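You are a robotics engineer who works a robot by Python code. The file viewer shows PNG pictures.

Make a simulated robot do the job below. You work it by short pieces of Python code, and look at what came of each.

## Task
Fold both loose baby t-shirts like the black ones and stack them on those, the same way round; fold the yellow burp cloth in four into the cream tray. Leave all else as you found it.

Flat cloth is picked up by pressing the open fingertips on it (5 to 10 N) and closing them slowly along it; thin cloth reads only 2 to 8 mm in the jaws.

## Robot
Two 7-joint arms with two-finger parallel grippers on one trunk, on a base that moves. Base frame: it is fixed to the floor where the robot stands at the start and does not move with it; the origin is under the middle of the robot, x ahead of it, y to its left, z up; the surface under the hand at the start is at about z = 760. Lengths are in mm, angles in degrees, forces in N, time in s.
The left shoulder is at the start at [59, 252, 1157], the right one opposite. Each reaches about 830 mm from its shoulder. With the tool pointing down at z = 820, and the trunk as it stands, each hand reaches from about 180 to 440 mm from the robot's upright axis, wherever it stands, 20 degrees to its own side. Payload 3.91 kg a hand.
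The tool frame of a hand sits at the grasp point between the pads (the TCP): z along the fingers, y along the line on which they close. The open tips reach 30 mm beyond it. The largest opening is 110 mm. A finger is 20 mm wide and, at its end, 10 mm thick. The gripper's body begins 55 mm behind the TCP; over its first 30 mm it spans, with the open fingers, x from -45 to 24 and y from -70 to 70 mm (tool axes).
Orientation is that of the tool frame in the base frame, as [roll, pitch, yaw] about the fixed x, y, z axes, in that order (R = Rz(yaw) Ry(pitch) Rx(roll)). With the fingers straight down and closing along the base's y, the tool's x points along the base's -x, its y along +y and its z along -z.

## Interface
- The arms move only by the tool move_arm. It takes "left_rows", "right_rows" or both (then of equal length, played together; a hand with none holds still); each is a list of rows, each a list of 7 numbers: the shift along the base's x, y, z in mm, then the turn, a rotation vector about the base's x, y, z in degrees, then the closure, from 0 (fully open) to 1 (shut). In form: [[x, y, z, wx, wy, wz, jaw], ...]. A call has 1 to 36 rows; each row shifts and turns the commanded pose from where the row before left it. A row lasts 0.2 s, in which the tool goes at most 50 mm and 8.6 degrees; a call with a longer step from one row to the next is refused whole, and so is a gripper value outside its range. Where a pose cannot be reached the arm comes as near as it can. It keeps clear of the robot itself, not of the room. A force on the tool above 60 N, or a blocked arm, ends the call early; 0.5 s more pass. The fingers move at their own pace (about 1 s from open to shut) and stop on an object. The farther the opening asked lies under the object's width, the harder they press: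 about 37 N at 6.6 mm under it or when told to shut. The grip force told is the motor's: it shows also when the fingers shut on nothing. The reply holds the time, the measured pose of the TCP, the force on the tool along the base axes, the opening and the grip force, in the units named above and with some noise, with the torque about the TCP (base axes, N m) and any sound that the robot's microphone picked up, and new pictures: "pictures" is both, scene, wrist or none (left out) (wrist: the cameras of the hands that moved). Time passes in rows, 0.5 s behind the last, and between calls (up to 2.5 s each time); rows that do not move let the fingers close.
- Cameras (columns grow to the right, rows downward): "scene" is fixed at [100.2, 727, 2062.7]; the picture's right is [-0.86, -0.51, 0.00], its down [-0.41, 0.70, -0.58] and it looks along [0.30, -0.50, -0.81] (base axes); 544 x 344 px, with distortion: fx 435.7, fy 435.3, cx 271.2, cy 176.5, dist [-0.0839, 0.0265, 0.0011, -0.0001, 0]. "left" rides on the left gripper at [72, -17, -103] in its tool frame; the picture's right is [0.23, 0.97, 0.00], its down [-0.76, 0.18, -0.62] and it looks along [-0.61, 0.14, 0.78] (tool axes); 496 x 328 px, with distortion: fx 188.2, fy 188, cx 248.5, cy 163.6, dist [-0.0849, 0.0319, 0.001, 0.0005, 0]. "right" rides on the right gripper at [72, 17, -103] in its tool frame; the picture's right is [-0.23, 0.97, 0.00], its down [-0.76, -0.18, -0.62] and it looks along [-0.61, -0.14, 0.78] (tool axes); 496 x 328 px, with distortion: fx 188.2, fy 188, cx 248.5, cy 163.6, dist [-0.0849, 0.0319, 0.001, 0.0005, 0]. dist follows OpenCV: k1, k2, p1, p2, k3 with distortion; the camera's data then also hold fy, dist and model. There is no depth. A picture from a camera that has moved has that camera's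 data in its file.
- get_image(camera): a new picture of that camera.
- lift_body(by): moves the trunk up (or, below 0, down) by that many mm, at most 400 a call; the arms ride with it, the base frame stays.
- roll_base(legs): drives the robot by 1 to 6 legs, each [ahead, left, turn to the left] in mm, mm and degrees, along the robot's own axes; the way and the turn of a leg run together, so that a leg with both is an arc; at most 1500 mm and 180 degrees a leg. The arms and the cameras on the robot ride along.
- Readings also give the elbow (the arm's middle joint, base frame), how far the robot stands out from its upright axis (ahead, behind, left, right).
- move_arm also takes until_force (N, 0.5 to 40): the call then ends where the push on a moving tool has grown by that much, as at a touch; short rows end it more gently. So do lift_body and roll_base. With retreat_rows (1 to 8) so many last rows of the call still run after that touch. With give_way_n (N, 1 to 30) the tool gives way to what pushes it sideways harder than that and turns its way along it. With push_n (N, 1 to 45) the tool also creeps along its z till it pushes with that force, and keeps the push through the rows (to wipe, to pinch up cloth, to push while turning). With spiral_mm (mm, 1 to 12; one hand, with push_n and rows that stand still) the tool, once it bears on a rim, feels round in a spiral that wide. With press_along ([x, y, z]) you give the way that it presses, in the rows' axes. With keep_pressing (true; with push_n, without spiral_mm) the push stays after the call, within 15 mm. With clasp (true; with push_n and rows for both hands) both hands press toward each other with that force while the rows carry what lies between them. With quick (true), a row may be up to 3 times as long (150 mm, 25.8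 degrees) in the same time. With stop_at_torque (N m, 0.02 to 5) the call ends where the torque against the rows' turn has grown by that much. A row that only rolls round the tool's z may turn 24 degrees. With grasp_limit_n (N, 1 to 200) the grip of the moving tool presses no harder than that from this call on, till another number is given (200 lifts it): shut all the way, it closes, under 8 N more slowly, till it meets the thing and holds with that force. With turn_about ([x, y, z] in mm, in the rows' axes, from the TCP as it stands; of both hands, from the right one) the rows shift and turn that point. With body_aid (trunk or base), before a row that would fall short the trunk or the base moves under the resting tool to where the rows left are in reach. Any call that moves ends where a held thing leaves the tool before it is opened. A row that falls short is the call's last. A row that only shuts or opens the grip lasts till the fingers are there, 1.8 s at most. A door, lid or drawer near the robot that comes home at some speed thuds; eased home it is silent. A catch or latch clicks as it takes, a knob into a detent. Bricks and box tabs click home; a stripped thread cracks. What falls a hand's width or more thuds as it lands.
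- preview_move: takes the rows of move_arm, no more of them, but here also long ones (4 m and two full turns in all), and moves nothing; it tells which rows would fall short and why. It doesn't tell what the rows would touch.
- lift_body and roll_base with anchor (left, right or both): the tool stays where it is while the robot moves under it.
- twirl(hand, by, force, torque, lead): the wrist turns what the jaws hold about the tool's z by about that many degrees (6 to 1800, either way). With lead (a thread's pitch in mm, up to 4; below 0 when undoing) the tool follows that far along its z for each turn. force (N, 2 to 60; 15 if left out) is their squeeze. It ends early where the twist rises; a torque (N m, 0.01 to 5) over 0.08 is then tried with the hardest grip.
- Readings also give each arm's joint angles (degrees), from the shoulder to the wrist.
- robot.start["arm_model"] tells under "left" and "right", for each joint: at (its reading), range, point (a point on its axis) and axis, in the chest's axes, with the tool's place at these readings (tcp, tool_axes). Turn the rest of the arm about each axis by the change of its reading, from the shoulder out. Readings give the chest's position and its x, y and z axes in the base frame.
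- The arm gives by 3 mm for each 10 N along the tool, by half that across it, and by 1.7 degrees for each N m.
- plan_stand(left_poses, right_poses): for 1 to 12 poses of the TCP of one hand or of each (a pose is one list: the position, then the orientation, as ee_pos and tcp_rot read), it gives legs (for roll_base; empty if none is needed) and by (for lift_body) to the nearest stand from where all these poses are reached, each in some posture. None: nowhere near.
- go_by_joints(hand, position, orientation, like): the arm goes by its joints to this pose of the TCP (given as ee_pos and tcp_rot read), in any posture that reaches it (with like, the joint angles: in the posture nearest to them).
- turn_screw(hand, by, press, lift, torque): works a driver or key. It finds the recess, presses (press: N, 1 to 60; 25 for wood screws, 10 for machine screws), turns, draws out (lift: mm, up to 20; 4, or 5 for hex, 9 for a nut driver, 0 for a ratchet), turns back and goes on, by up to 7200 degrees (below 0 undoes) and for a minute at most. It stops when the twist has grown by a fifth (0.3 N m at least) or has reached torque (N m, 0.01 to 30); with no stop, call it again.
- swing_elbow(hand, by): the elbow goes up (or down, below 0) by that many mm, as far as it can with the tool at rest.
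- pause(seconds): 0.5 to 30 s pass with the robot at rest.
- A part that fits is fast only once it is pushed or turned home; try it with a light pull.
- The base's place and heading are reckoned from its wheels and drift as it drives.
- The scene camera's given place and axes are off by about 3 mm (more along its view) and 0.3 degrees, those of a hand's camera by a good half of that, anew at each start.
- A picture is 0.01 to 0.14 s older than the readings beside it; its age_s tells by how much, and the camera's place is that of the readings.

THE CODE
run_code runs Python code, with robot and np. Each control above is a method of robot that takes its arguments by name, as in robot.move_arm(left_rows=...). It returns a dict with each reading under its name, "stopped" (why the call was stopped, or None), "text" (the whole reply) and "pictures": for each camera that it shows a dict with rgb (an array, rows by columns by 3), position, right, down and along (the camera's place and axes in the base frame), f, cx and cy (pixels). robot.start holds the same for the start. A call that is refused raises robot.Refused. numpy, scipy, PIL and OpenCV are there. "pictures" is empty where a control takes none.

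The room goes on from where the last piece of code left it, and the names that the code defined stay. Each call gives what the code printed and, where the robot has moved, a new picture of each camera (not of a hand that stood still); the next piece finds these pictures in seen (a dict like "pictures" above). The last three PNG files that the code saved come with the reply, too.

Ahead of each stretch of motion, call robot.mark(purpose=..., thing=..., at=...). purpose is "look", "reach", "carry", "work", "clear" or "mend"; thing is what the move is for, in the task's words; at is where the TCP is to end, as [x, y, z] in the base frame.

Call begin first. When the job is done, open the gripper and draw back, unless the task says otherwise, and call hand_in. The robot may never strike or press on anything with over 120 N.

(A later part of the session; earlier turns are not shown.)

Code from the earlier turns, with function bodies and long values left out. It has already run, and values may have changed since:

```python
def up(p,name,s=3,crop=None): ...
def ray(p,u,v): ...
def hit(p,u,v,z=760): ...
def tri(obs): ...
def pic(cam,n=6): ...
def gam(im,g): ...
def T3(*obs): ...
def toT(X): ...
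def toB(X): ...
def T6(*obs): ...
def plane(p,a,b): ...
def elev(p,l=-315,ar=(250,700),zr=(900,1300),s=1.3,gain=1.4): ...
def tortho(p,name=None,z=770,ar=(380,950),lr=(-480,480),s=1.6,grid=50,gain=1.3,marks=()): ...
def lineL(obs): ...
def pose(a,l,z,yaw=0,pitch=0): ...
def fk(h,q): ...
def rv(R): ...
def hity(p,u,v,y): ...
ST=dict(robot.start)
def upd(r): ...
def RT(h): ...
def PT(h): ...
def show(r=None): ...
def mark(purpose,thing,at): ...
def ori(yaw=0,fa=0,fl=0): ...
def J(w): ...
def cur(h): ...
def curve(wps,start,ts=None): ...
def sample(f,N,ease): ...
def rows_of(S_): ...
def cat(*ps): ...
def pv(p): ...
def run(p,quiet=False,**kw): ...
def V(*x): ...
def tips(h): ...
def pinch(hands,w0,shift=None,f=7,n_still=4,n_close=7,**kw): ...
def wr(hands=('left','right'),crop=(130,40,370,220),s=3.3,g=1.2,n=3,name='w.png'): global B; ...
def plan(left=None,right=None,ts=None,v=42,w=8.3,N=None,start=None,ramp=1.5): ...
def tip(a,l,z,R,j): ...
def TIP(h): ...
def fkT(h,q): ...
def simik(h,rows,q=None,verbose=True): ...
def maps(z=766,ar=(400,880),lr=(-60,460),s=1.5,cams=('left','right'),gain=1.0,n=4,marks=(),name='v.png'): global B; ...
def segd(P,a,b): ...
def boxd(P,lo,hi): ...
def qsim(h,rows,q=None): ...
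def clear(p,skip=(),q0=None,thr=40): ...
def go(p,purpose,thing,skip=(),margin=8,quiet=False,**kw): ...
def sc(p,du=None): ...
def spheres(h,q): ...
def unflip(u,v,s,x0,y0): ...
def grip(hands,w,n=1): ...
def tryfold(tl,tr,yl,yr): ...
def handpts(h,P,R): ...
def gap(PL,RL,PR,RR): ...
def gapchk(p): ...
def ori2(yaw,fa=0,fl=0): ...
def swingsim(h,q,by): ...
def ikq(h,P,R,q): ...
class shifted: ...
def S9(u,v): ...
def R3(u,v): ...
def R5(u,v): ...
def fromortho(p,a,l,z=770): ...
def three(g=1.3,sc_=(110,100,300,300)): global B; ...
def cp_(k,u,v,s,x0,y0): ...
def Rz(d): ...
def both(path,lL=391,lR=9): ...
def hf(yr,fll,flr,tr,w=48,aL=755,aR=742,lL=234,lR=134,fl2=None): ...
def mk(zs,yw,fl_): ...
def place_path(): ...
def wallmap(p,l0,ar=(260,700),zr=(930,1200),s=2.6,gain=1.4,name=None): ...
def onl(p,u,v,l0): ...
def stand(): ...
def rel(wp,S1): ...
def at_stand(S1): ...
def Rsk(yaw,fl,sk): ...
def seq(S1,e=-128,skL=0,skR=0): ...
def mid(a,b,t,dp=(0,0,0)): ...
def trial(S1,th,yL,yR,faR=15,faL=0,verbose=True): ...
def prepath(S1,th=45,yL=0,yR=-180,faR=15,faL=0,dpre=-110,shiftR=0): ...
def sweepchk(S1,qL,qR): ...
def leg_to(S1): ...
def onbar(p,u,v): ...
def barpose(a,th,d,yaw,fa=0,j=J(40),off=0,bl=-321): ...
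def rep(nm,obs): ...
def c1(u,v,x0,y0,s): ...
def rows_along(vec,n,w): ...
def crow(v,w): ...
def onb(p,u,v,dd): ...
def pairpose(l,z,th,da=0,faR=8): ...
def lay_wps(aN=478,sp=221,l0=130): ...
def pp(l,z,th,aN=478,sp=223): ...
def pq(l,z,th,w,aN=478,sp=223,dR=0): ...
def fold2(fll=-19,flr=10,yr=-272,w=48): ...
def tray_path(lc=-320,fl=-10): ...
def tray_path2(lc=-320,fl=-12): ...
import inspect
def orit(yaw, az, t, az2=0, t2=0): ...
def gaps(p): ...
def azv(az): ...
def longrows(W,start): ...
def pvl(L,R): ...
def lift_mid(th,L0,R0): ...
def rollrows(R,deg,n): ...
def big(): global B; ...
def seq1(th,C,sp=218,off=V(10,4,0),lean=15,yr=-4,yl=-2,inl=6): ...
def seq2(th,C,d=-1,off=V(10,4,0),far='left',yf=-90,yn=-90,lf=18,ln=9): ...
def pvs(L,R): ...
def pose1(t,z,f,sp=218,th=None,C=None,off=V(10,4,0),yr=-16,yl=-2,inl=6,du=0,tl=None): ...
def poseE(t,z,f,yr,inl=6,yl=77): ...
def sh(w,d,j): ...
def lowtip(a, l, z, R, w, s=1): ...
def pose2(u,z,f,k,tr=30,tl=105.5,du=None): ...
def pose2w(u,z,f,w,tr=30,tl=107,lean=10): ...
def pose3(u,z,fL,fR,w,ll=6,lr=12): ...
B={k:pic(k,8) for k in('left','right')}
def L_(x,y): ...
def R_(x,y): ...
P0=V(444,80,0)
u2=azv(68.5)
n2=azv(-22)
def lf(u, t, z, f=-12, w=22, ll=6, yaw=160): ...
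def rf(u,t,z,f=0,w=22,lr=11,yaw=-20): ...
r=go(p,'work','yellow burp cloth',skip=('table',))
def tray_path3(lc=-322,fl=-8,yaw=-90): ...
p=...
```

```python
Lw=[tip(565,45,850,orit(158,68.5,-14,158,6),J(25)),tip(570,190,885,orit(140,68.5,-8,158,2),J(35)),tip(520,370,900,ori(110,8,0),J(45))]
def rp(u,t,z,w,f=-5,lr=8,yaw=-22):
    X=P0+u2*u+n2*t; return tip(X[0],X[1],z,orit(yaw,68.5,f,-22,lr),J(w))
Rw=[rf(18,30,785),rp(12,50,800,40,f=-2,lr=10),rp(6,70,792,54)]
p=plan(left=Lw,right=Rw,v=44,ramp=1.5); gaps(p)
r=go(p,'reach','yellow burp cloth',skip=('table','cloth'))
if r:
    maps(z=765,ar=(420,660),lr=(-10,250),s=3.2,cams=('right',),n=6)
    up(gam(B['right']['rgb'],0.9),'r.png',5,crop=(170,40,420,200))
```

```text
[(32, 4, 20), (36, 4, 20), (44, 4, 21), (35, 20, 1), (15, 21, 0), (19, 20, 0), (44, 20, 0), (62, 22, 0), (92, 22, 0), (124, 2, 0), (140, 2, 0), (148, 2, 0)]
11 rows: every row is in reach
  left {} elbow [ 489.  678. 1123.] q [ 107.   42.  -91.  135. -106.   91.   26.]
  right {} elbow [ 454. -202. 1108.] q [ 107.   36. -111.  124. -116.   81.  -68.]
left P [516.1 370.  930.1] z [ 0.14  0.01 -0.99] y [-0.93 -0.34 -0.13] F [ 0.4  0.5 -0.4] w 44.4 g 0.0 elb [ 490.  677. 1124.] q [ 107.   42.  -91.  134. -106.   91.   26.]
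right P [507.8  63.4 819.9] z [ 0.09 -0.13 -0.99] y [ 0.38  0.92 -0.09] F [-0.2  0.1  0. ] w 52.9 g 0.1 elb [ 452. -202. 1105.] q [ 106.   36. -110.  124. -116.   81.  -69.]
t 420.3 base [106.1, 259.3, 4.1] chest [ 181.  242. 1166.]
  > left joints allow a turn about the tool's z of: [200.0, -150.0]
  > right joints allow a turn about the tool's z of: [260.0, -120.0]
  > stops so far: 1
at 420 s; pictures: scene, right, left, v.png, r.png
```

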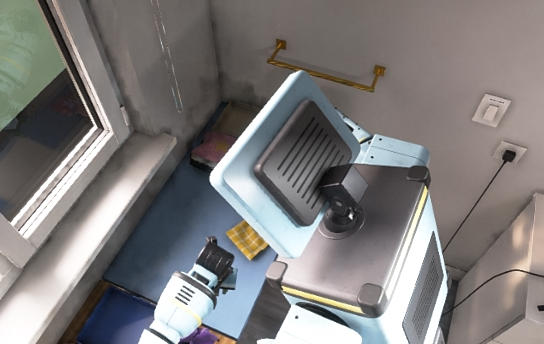

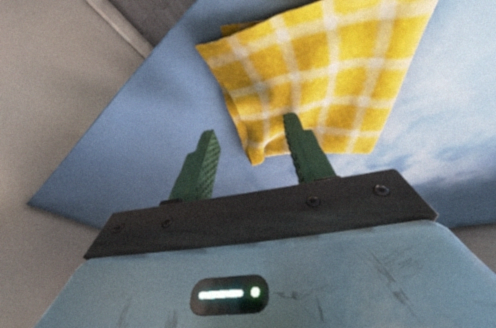

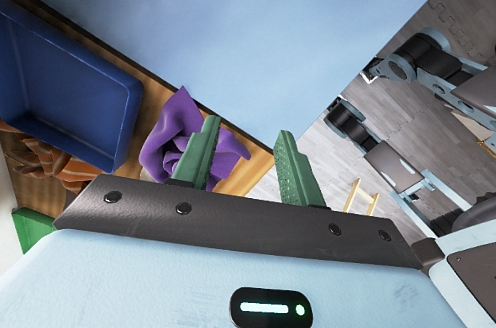

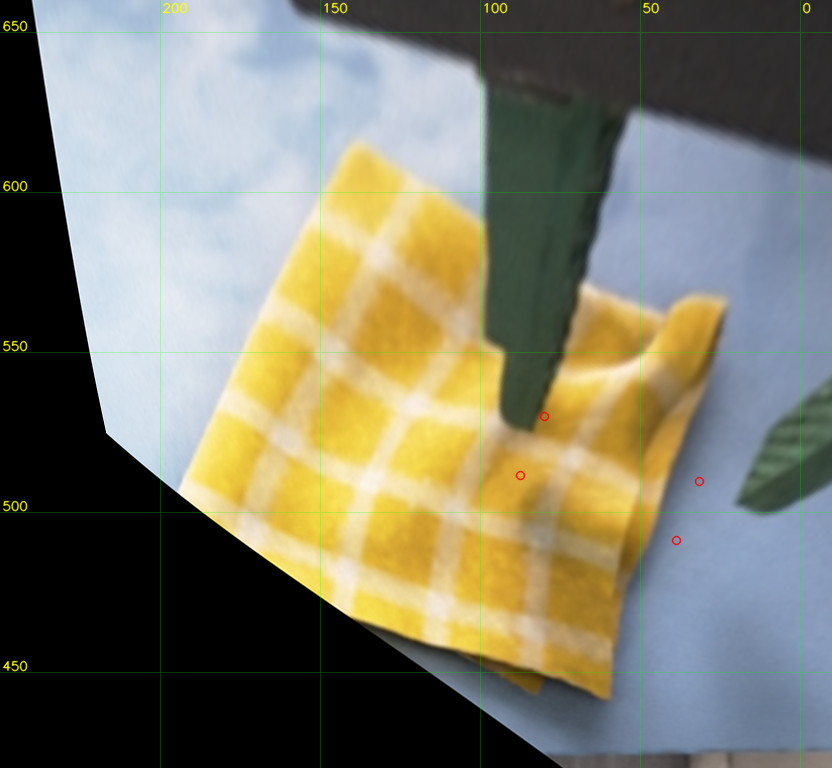

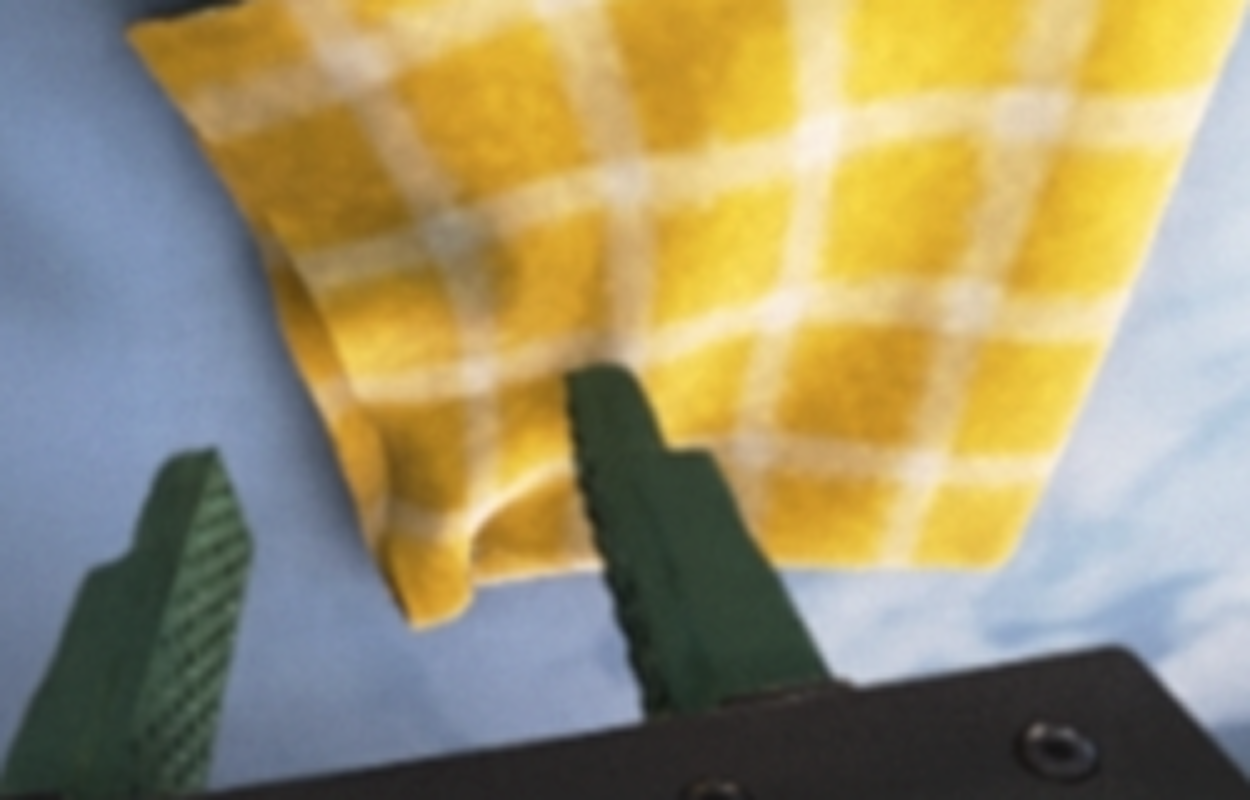

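```python
p=plan(right=[rp(9,68,770,44,f=-5,lr=8)],v=12)
mark('reach','yellow burp cloth',rp(25,68,760,0)[0]); run(p,quiet=True)
r=pinch(('right',),44,shift={'right':16*u2},f=7,n_still=3,n_close=8)
B={'right':pic('right',4)}; up(gam(B['right']['rgb'],0.9),'r0.png',5,crop=(170,50,420,200))
t=TIP('right'); print(t.round(1))
X=t+u2*22
p=plan(right=[tip(X[0],X[1],812,orit(-24,68.5,10,-22,8),1)],v=18)
r=go(p,'carry','yellow burp cloth',skip=('table','cloth'))
B={k:pic(k,4) for k in('right','scene')}; up(gam(B['right']['rgb'],0.9),'r.png',5,crop=(170,30,420,200)); up(gam(B['scene']['rgb'],1.3),'s.png',8,crop=(190,180,300,290))
```

```text
left P [516.  370.2 930.2] z [ 0.14  0.   -0.99] y [-0.93 -0.34 -0.13] F [ 0.2  0.7 -0.1] w 44.4 g 0.1 elb [ 490.  678. 1124.] q [ 107.   42.  -91.  134. -106.   91.   26.]
right P [515.7  79.5 791.2] z [ 0.1  -0.13 -0.99] y [ 0.38  0.92 -0.09] F [-1.1 -2.2  7.9] w 4.1 g 5.0 elb [ 461. -183. 1086.] q [ 103.   32. -111.  118. -119.   79.  -68.]
t 423.7 base [106.1, 259.2, 4.1] chest [ 180.  242. 1167.]
  > right joints allow a turn about the tool's z of: [270.0, -120.0]
  > stops so far: 1
[518.7  75.5 761.6]
5 rows: every row is in reach
  right {} elbow [ 436. -223. 1103.] q [ 105.   41. -105.  127. -121.   71.  -67.]
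left P [516.3 370.4 930.2] z [ 0.14  0.   -0.99] y [-0.93 -0.34 -0.13] F [ 0.6  0.3 -0.2] w 44.4 g 0.1 elb [ 490.  678. 1124.] q [ 107.   42.  -91.  134. -106.   91.   26.]
right P [520.5  93.8 839.6] z [ 0.2   0.1  -0.98] y [0.38 0.91 0.17] F [-0.1 -0.1  0. ] w 2.6 g 36.9 elb [ 436. -222. 1100.] q [ 104.   41. -105.  127. -122.   71.  -67.]
t 425.2 base [106.1, 259.3, 4.1] chest [ 181.  242. 1166.]
  > right joints allow a turn about the tool's z of: [280.0, -130.0]
  > stops so far: 1
at 425 s; pictures: scene, right, r0.png, r.png, s.png
```

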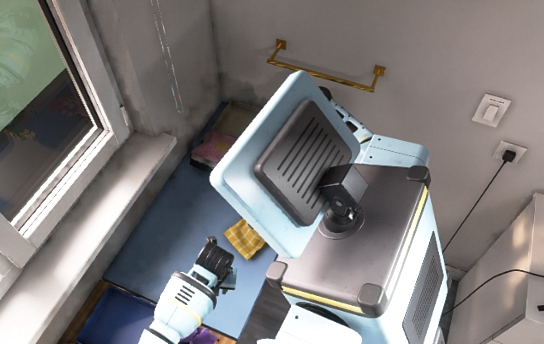

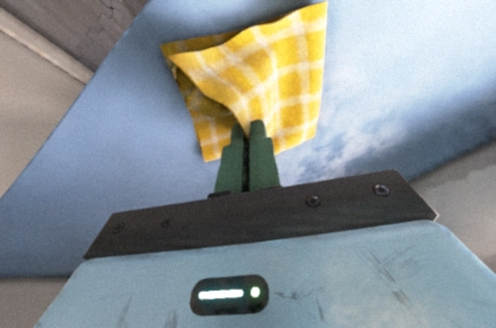

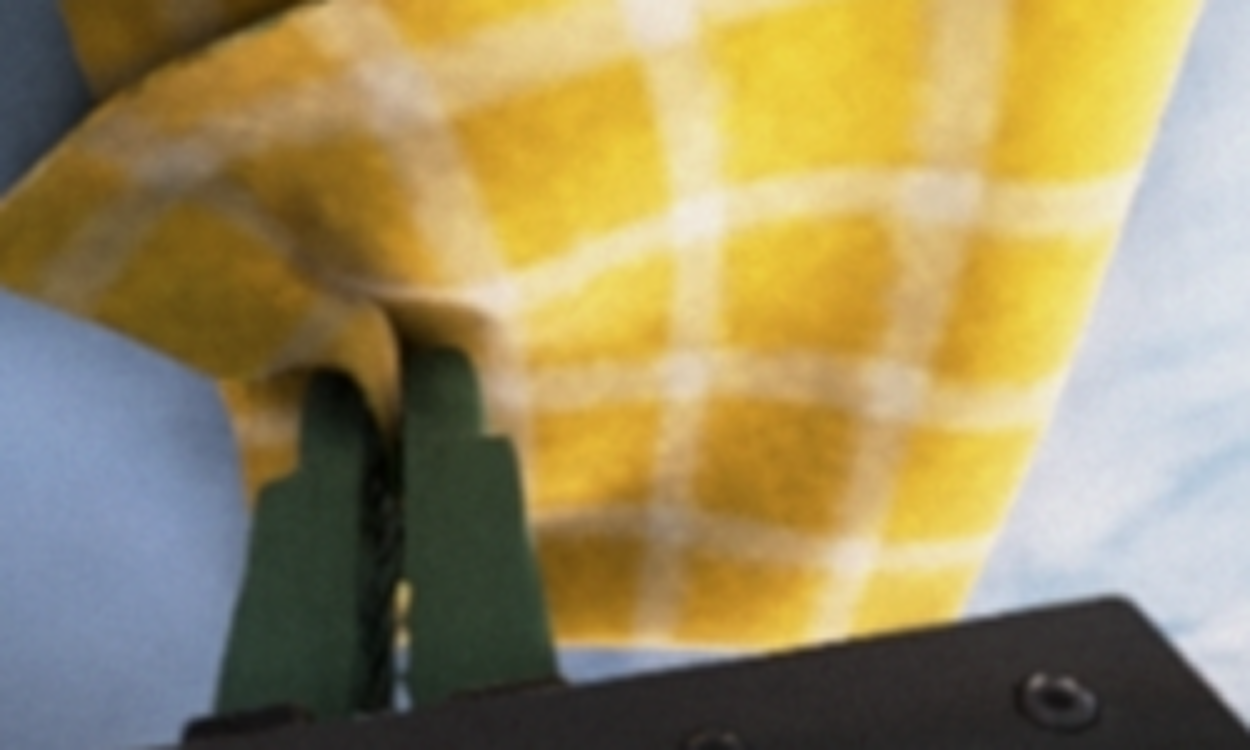

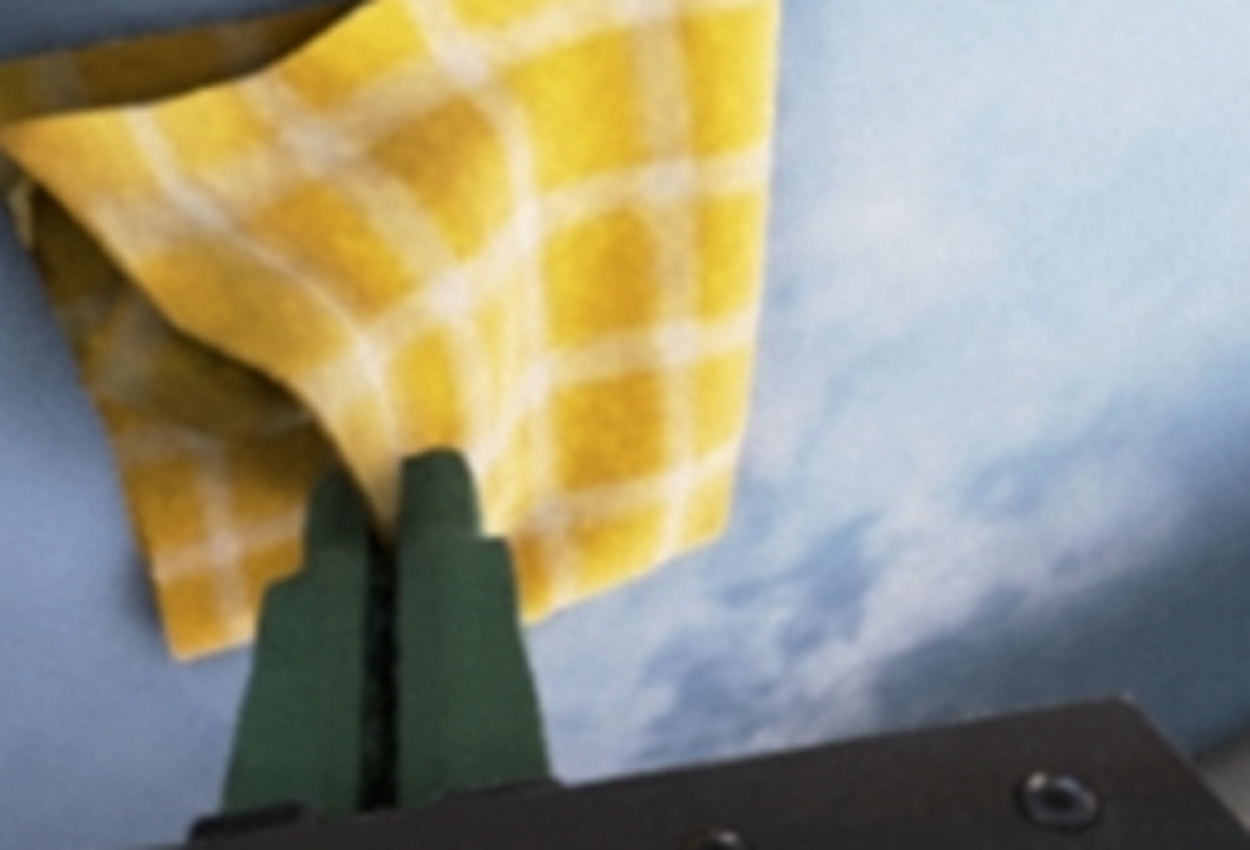

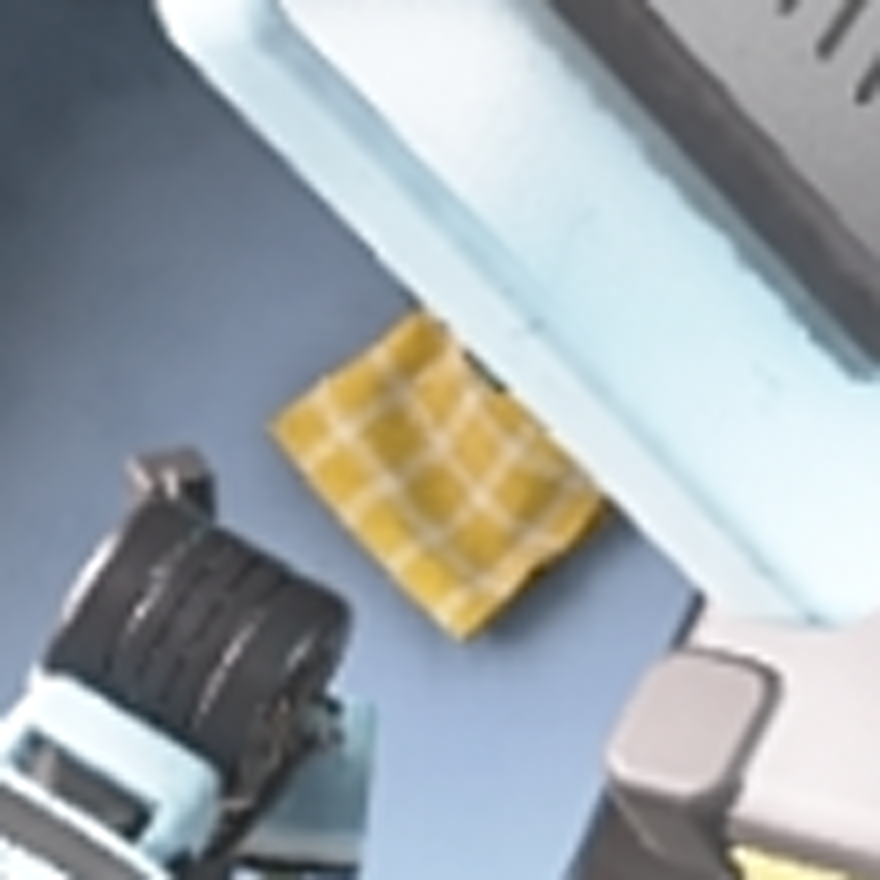

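```python
def rq(u,t,z,w,f,lr=4,yaw=-25):
    # right hand: inner bottom edge of its +u finger at (u,t,z)
    R=orit(yaw,68.5,f,-22,lr); X=P0+u2*u+n2*t+V(0,0,z)
    return (X-R@V(0,w/2,30),R,J(w))
W=[rq(36,68,788,0,13,7),rq(28,68,771,0,12,6)]
pa=plan(right=W,v=14,w=5)
W2=[rq(29,68,771,12,8,5),rq(28,68,769,22,3),rq(20,68,766,22,-2,3),rq(10,68,764.5,22,-4,2),rq(0,68,764,22,-5,2),rq(-10,68,764.5,22,-5,2),rq(-12,68,785,22,-5,2),rq(-4,72,812,26,-3,3)]
pb={'right_rows':longrows(W2,W[-1])}
r=go(cat(pa,pb),'mend','yellow burp cloth',skip=('table','cloth'))
if r:
    maps(z=765,ar=(410,650),lr=(-20,240),s=3.2,cams=('right',),n=6)
    up(gam(B['right']['rgb'],0.9),'r.png',5,crop=(170,20,420,200))
```

```text
13 rows: every row is in reach
  right {'rail': (32, 'elbow', 3)} elbow [ 428. -235. 1118.] q [ 108.   44. -107.  126. -110.   79.  -72.]
left P [516.3 370.3 930.1] z [ 0.14  0.   -0.99] y [-0.93 -0.34 -0.13] F [0.4 0.5 0.1] w 44.4 g 0.1 elb [ 490.  678. 1124.] q [ 107.   42.  -91.  134. -106.   91.   26.]
right P [503.2  39.1 841.9] z [ 0.03 -0.07 -1.  ] y [ 0.42  0.9  -0.05] F [-0.1 -0.3 -0.3] w 25.9 g 0.0 elb [ 427. -236. 1117.] q [ 107.   44. -107.  126. -110.   79.  -73.]
t 428.4 base [106.1, 259.3, 4.1] chest [ 181.  242. 1167.]
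  > right joints allow a turn about the tool's z of: [260.0, -100.0]
  > stops so far: 1
at 428 s; pictures: scene, right, v.png, r.png
```

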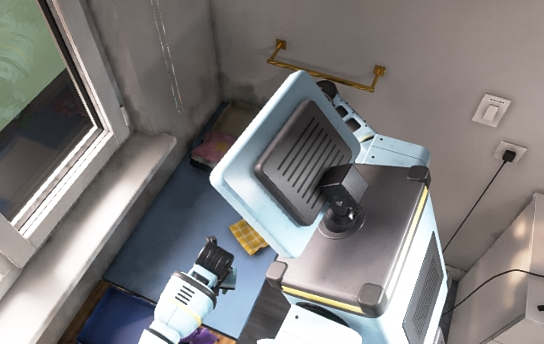

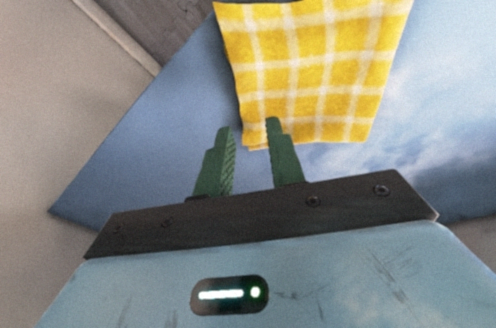

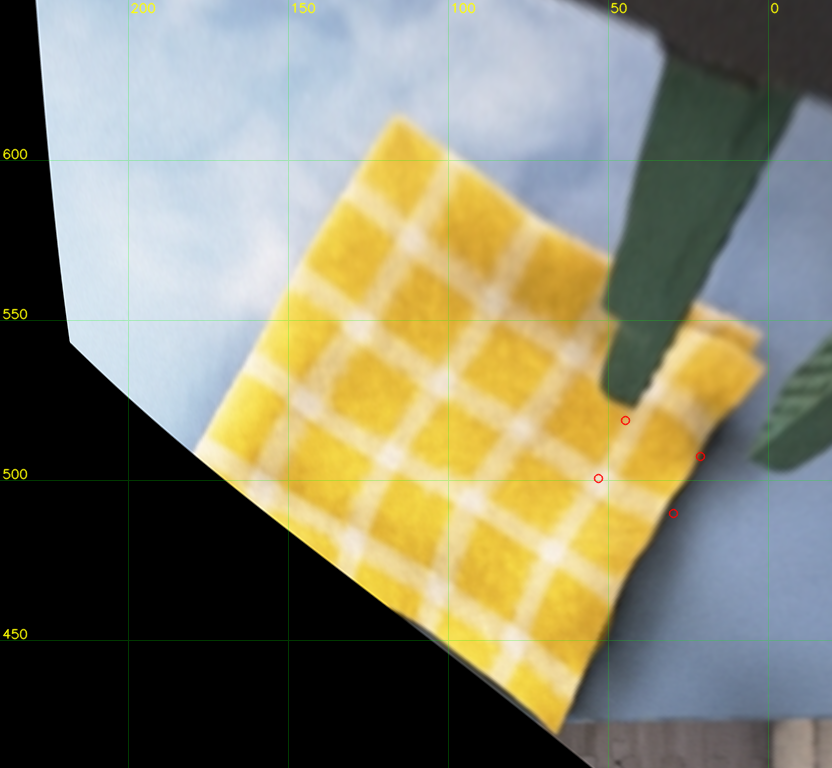

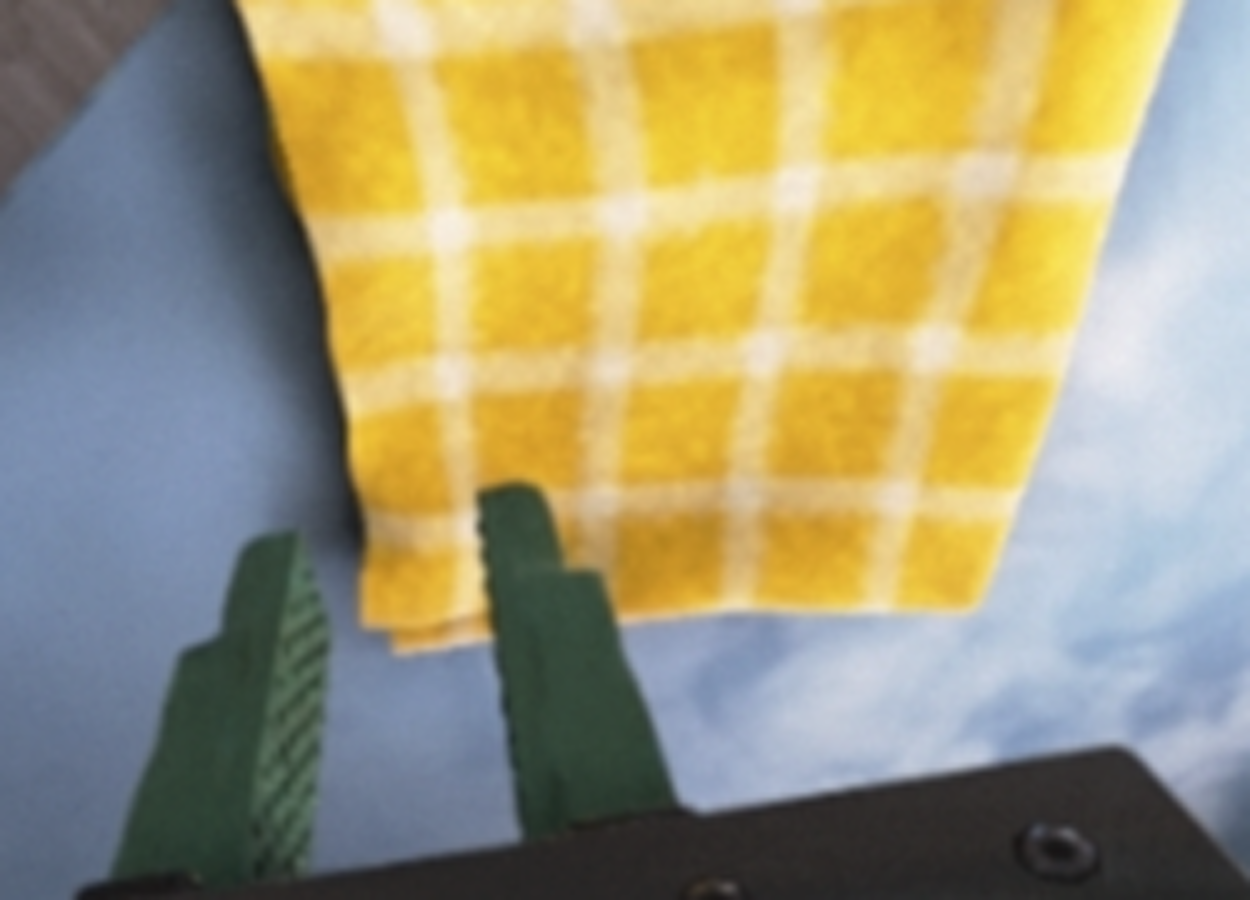

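```python
n3=azv(-30); u3=azv(60); M3=V(576,57,0)
def rz(t,z,w,u=0,f=3.5,lean=5,yaw=-120):
    X=M3+n3*t+u3*u; return tip(X[0],X[1],z,orit(yaw,150,f,60,lean),J(w))
W=[tip(535,50,815,orit(-70,150,1,60,1),J(38)),rz(-11,797,50)]
p=plan(right=W,v=30,ramp=1.2)
r=go(p,'reach','yellow burp cloth',skip=('table','cloth'))
if r:
    maps(z=765,ar=(410,650),lr=(-30,210),s=3.4,cams=('right',),n=6)
    up(gam(B['right']['rgb'],0.9),'r.png',5,crop=(170,0,420,200))
```

```text
13 rows: every row is in reach
  right {'rail': (31, 'elbow', 6)} elbow [ 426. -227. 1081.] q [  98.   42.  -95.  111. -104.   74.    7.]
left P [516.2 370.3 930.2] z [ 0.14  0.   -0.99] y [-0.93 -0.34 -0.13] F [ 0.1  0.8 -0.1] w 44.4 g 0.0 elb [ 490.  678. 1124.] q [ 107.   42.  -91.  134. -106.   91.   26.]
right P [565.9  59.8 826.3] z [-0.01  0.11 -0.99] y [ 0.86 -0.5  -0.06] F [ 0.1 -0.2  0. ] w 50.3 g 0.0 elb [ 426. -227. 1079.] q [  98.   42.  -95.  111. -105.   74.    7.]
t 431.5 base [106.1, 259.3, 4.1] chest [ 181.  242. 1167.]
  > right joints allow a turn about the tool's z of: [170.0, -180.0]
  > stops so far: 1
at 431 s; pictures: scene, right, v.png, r.png
```

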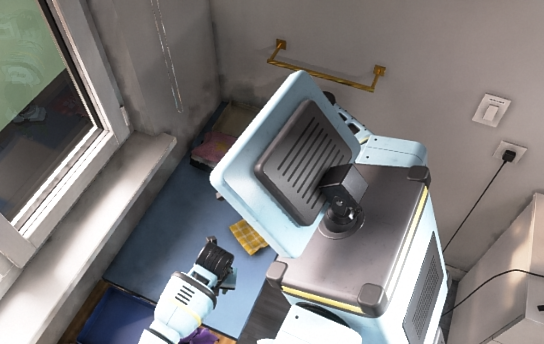

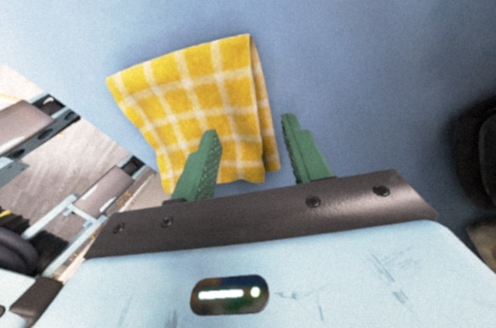

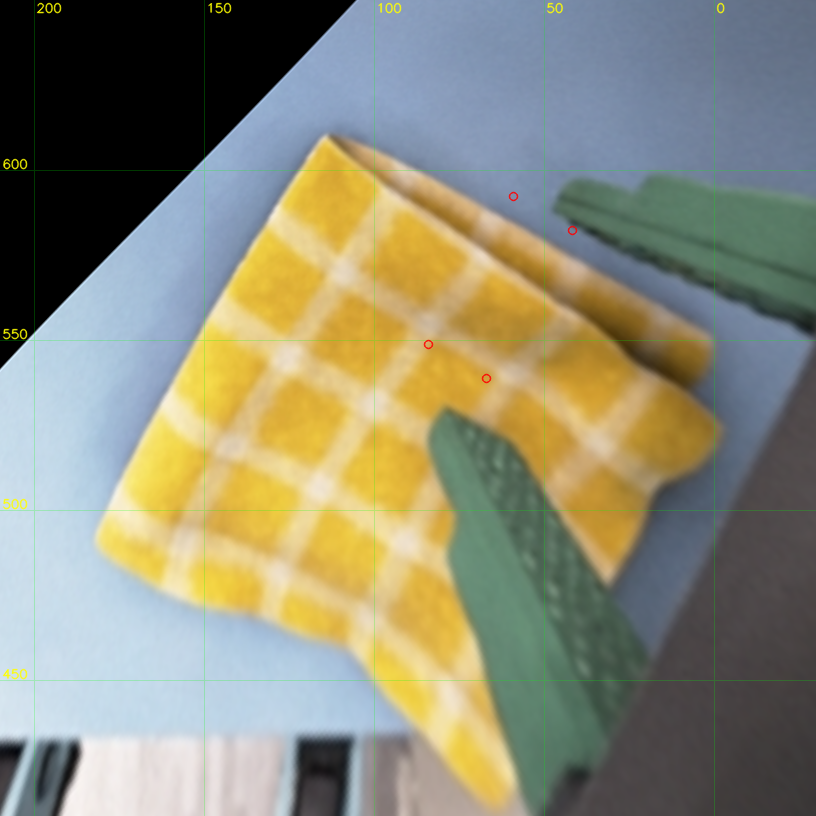

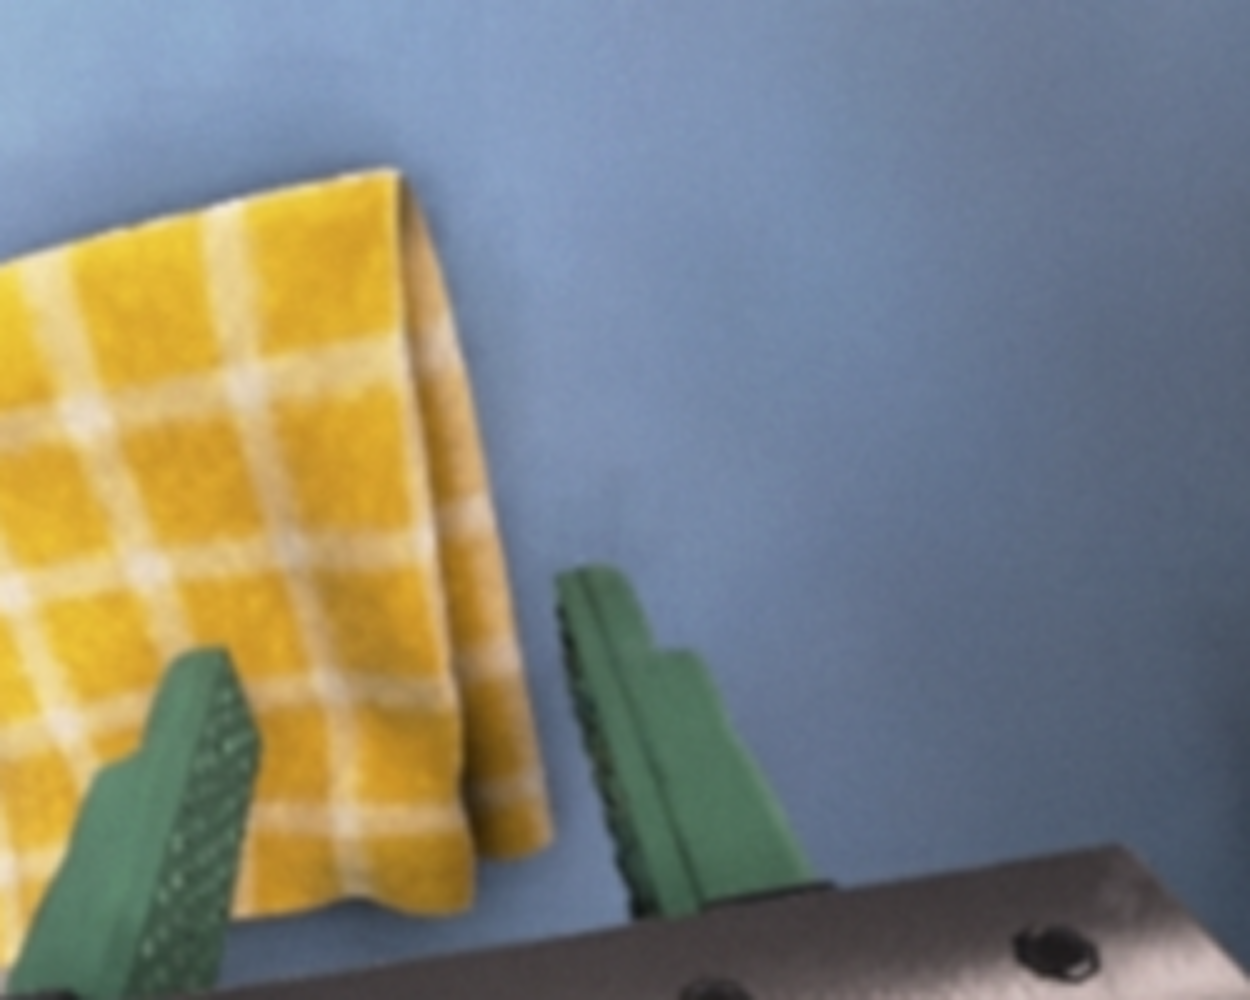

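```python
p=plan(right=[rz(-7.5,770,44,u=-1,f=5,lean=4)],v=12)
mark('reach','yellow burp cloth',rz(-25,760,0)[0]); run(p,quiet=True)
r=pinch(('right',),44,shift={'right':-18*n3},f=7,n_still=3,n_close=8)
B={'right':pic('right',4)}; up(gam(B['right']['rgb'],0.9),'r0.png',5,crop=(100,30,350,200))
t=TIP('right'); print(t.round(1))
X=t-n3*12
p=plan(right=[tip(X[0],X[1],808,orit(-124,150,8,60,5),1)],v=18)
r=go(p,'carry','yellow burp cloth',skip=('table','cloth'))
B={k:pic(k,4) for k in('right','scene')}; up(gam(B['right']['rgb'],0.9),'r.png',5,crop=(100,10,350,200)); up(gam(B['scene']['rgb'],1.3),'s.png',8,crop=(190,180,300,290))
```

```text
left P [516.1 370.4 930.1] z [ 0.14  0.   -0.99] y [-0.93 -0.34 -0.13] F [-0.   0.6  0. ] w 44.4 g 0.0 elb [ 490.  678. 1124.] q [ 107.   42.  -91.  134. -106.   91.   26.]
right P [555.9  67.3 789.2] z [-0.04  0.1  -0.99] y [ 0.86 -0.5  -0.09] F [ 1.3 -0.8  6.7] w 5.9 g 7.0 elb [ 428. -217. 1062.] q [  95.   40.  -98.  108. -107.   72.    7.]
t 435.3 base [106.1, 259.3, 4.1] chest [ 180.  242. 1167.]
  > right joints allow a turn about the tool's z of: [170.0, -180.0]
  > stops so far: 1
[554.6  70.3 759.4]
5 rows: every row is in reach
  right {'rail': (39, 'elbow', 5)} elbow [ 426. -227. 1082.] q [  98.   42.  -94.  113. -100.   75.   11.]
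left P [516.3 370.3 930.2] z [ 0.14  0.   -0.99] y [-0.93 -0.34 -0.13] F [0.1 0.5 0.1] w 44.4 g 0.0 elb [ 490.  678. 1124.] q [ 107.   42.  -91.  134. -106.   91.   26.]
right P [545.   72.1 834.5] z [-0.08  0.15 -0.99] y [ 0.83 -0.54 -0.15] F [-0.  -0.1 -0.2] w 1.9 g 37.3 elb [ 426. -227. 1078.] q [  98.   42.  -94.  113. -100.   75.   11.]
t 436.8 base [106.1, 259.3, 4.1] chest [ 181.  242. 1167.]
  > right joints allow a turn about the tool's z of: [160.0, -180.0]
  > stops so far: 1
at 437 s; pictures: scene, right, r0.png, r.png, s.png
```

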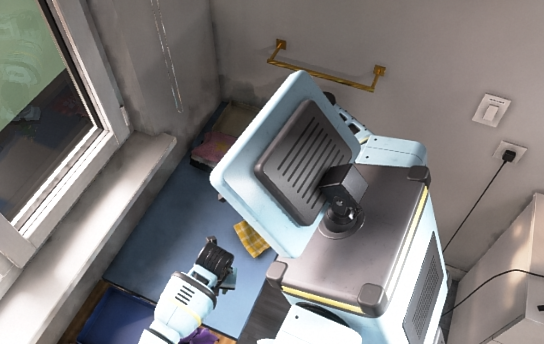

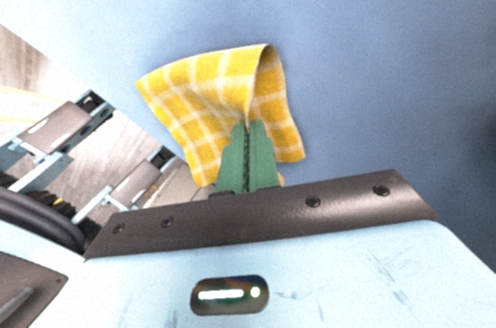

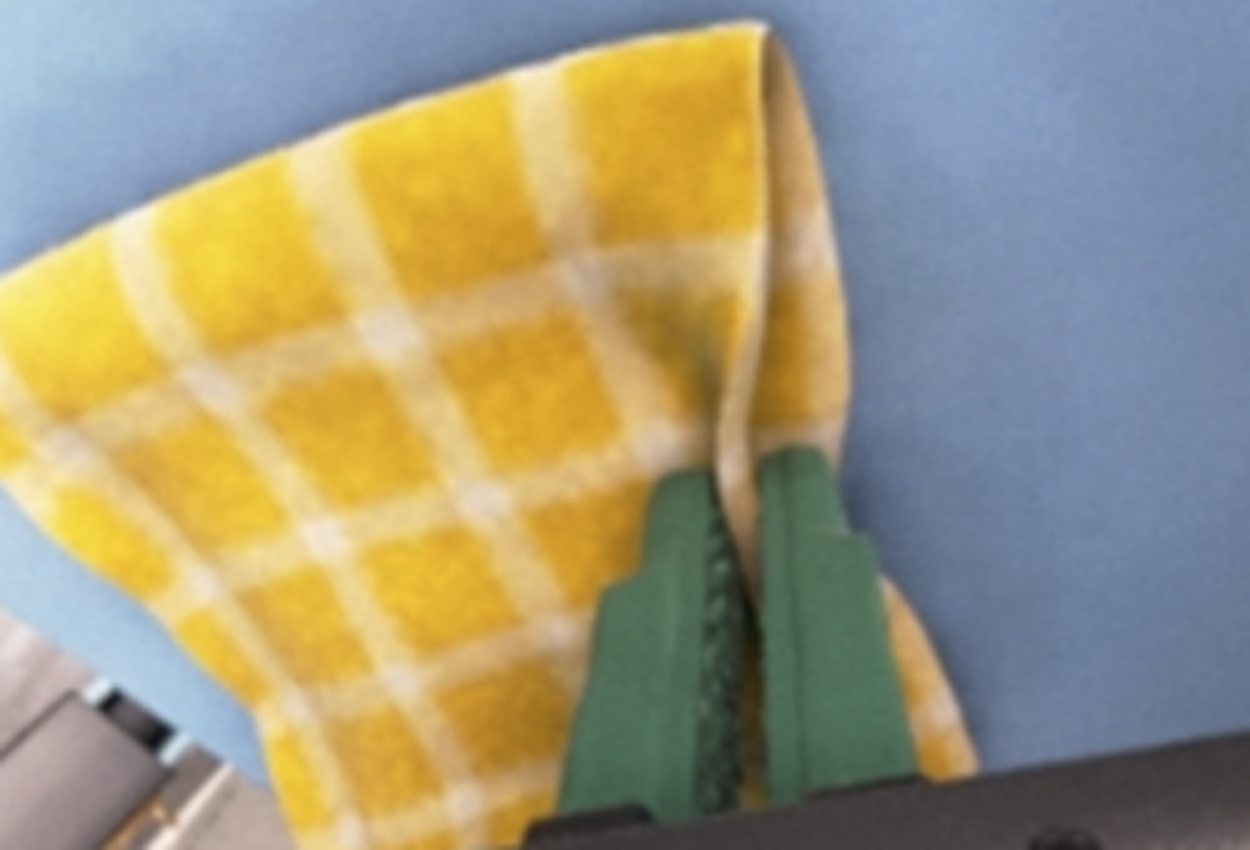

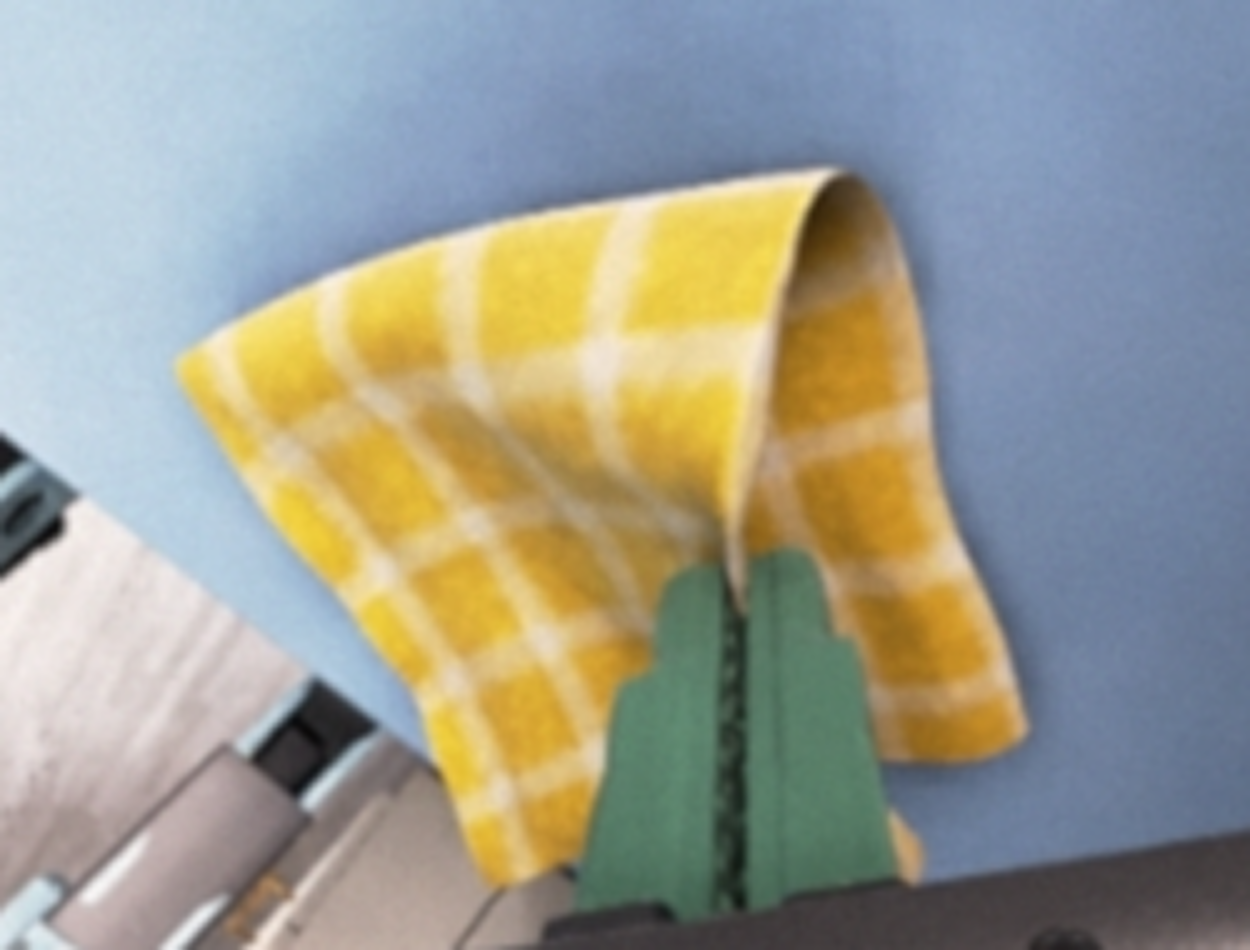

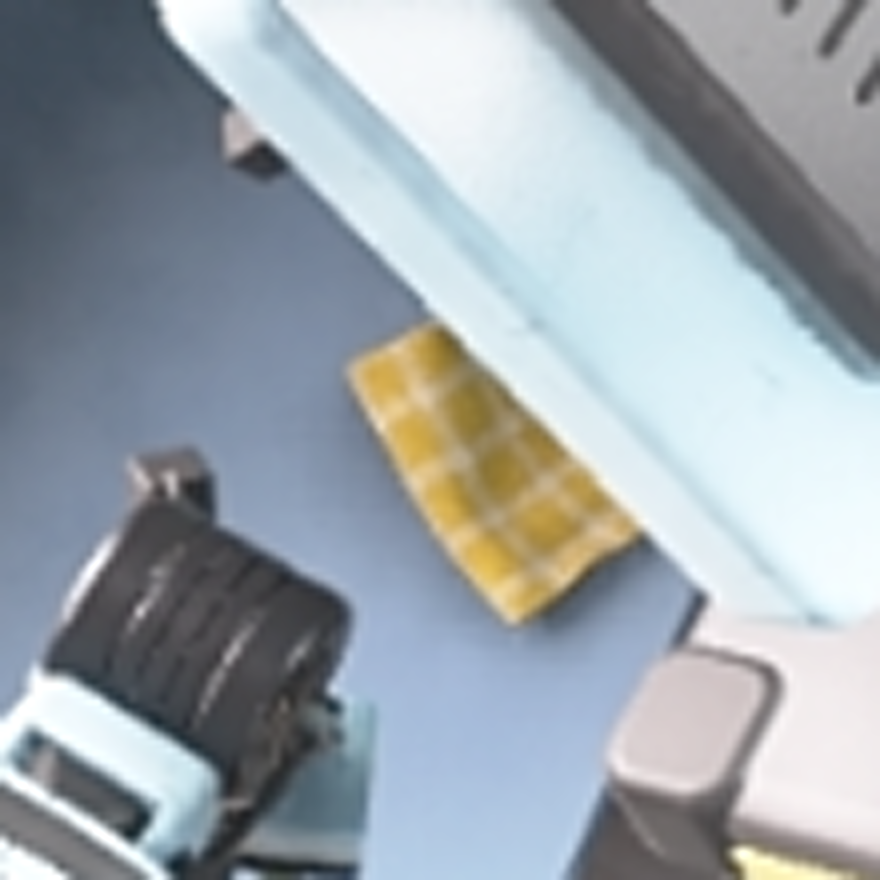

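```python
def edge_path(le=-100,az=0,fa=65,ae=420):
    pts=[(556,64,772,-122,6),(580,30+(le+100)*.1,772,-150,10),(578,-25+(le+100)*.4,772,-185,16),(535,le+25,772,-225+az*.5,26),(475,le+3-az*.5,772,-258+az,42),(ae,le,768,-270+az,fa)]
    return [tip(a,l,z,orit(y,y+270,f),1) for a,l,z,y,f in pts]
def retract(w,d,wd): return (w[0]-w[1][:,2]*d,w[1],J(wd))
for S in[stand(),(105,325,-3.5)]:
  for le,az,fa in[(-40,0,65),(-100,0,65),(-100,20,65),(-160,0,65),(-40,25,65),(-100,0,50)]:
    W=edge_path(le,az,fa); W+=[retract(W[-1],50,10)]
    W=[rel(w,S) for w in W]
    p=plan(right=W,v=45)
    t=robot.preview_move(right_rows=longrows(W,cur('right')))['text']
    print('==',np.round(S),le,az,fa,t[:170])
    with at_stand(S): clear(p,('table','cloth'),thr=50)
```

```text
== [139. 243.  -4.] -40 0 65 every row is in reach
  right {'rail': (-24, 'elbow', 15), 'rwall': (29, 'elbow', 18), 'stack': (15, 'cam', 9)} elbow [ 164. -315. 1022.] q [  24.   71.  -91.  139. -249.   79.  199.]
== [139. 243.  -4.] -100 0 65 every row is in reach
  right {'rail': (-43, 'elbow', 13), 'rwall': (17, 'elbow', 19), 'stack': (14, 'cam', 8)} elbow [ 170. -336. 1082.] q [  33.   82. -100.  137. -251.   75.  212.]
== [139. 243.  -4.] -100 20 65 every row is in reach
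  right {'rail': (-45, 'elbow', 12), 'rwall': (14, 'elbow', 21), 'stack': (14, 'cam', 8)} elbow [ 157. -344. 1144.] q [  54.   93. -115.  130. -271.   52.  229.]
== [139. 243.  -4.] -160 0 65 every row is in reach
  right {'rail': (-49, 'elbow', 12), 'rwall': (14, 'elbow', 20), 'stack': (13, 'cam', 8)} elbow [ 163. -343. 1130.] q [  56.   90. -121.  132. -255.   69.  225.]
== [139. 243.  -4.] -40 25 65 every row is in reach
  right {'rail': (-30, 'elbow', 13), 'rwall': (16, 'elbow', 21), 'stack': (16, 'cam', 9)} elbow [ 166. -342. 1117.] q [  24.   88.  -84.  134. -267.   49.  218.]
== [139. 243.  -4.] -100 0 50 right hand would fall short: row 7 (row 7: joint 4 at its end (1 is at the shoulder); short by 27.0 mm and 0.0 degrees; the last pose is in reach with the trunk moved by 
  right {'rail': (-44, 'elbow', 13), 'rwall': (15, 'elbow', 22), 'stack': (13, 'cam', 8)} elbow [ 169. -343. 1127.] q [  40.   90.  -97.  148. -227.   64.  201.]
== [105. 325.  -4.] -40 0 65 every row is in reach
  right {'rail': (29, 'elbow', 15), 'stack': (15, 'cam', 10)} elbow [ 140. -257. 1099.] q [  38.   85.  -96.  135. -246.   68.  215.]
== [105. 325.  -4.] -100 0 65 every row is in reach
  right {'rail': (28, 'elbow', 14), 'stack': (14, 'cam', 10)} elbow [ 126. -262. 1140.] q [  57.   92. -114.  130. -252.   62.  227.]
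== [105. 325.  -4.] -100 20 65 every row is in reach
  right {'rail': (29, 'elbow', 13), 'stack': (14, 'cam', 10)} elbow [ 108. -260. 1169.] q [  61.   98. -112.  119. -103.  -44.   71.]
== [105. 325.  -4.] -160 0 65 every row is in reach
  right {'rail': (28, 'elbow', 13), 'stack': (13, 'cam', 9)} elbow [ -99.  -89. 1003.] q [ 143.  151. -149.  122. -259.  -11.  209.]
== [105. 325.  -4.] -40 25 65 every row is in reach
  right {'rail': (30, 'elbow', 14), 'stack': (16, 'cam', 10)} elbow [ 112. -261. 1154.] q [  70.   96. -121.  124. -100.  -40.   62.]
== [105. 325.  -4.] -100 0 50 every row is in reach
  right {'rail': (28, 'elbow', 14), 'stack': (14, 'cam', 10)} elbow [ 100. -259. 1181.] q [  63.  101. -108.  138. -225.   42.  209.]
at 437 s; pictures: scene
```

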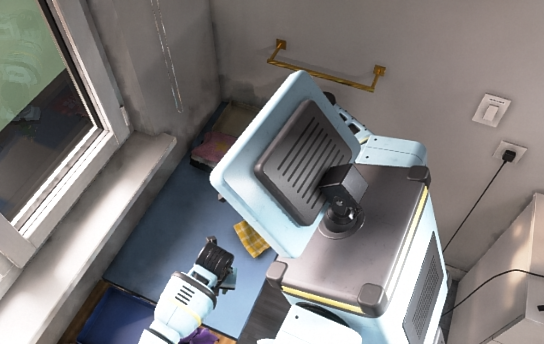

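```python
print(robot.start['arm_model']['right']['range'])
p_,R_,pts=fkT('right',np.array(ST['right_joint angles'],float)); print(pts.round(),p_.round())
print([round(np.linalg.norm(pts[i]-pts[j])) for i,j in[(1,3),(3,5)]],round(np.linalg.norm(pts[5]-p_)))
print([l for l in r['text'].split('\n') if l.startswith('stands')])
```

```text
[[-66.0, 170.0], [-23.0, 147.0], [-147.0, 147.0], [2.0, 144.0], [-164.0, 164.0], [-115.0, 115.0], [-172.0, 172.0]]
[[ 188.   59. 1159.]
 [ 184.  -11. 1159.]
 [ 250.  -82. 1137.]
 [ 425. -227. 1078.]
 [ 486. -148. 1054.]
 [ 560.   44. 1022.]
 [ 556.   52.  967.]] [545.  72. 834.]
[334, 309] 190
['stands out: [500.0, 280.0, 520.0, 520.0]']
at 437 s; pictures: none, as the robot has not moved
```

```python
B={k:pic(k,3) for k in('left','scene')}
up(gam(B['left']['rgb'],1.1),'l.png',2.6); up(gam(B['scene']['rgb'],1.2),'s.png',2.4)
for u,v in[(358,178),(377,198),(330,97),(370,70)]: print((u,v),[toT(hit(B['left'],u,v,z)).round().tolist() for z in(0,400,800)])
print(leg_to((105,325,-3.5)))
```

```text
(358, 178) [[-401.0, 611.0, 0.0], [-37.0, 494.0, 400.0], [326.0, 377.0, 800.0]]
(377, 198) [[-653.0, 645.0, 0.0], [-192.0, 515.0, 400.0], [269.0, 384.0, 800.0]]
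(330, 97) [[142.0, 349.0, 0.0], [296.0, 333.0, 400.0], [451.0, 317.0, 800.0]]
(370, 70) [[84.0, 144.0, 0.0], [261.0, 207.0, 400.0], [437.0, 270.0, 800.0]]
[-39.40437589897106, 79.75338996797095, 0.0]
at 437 s; pictures: l.png, s.png
```

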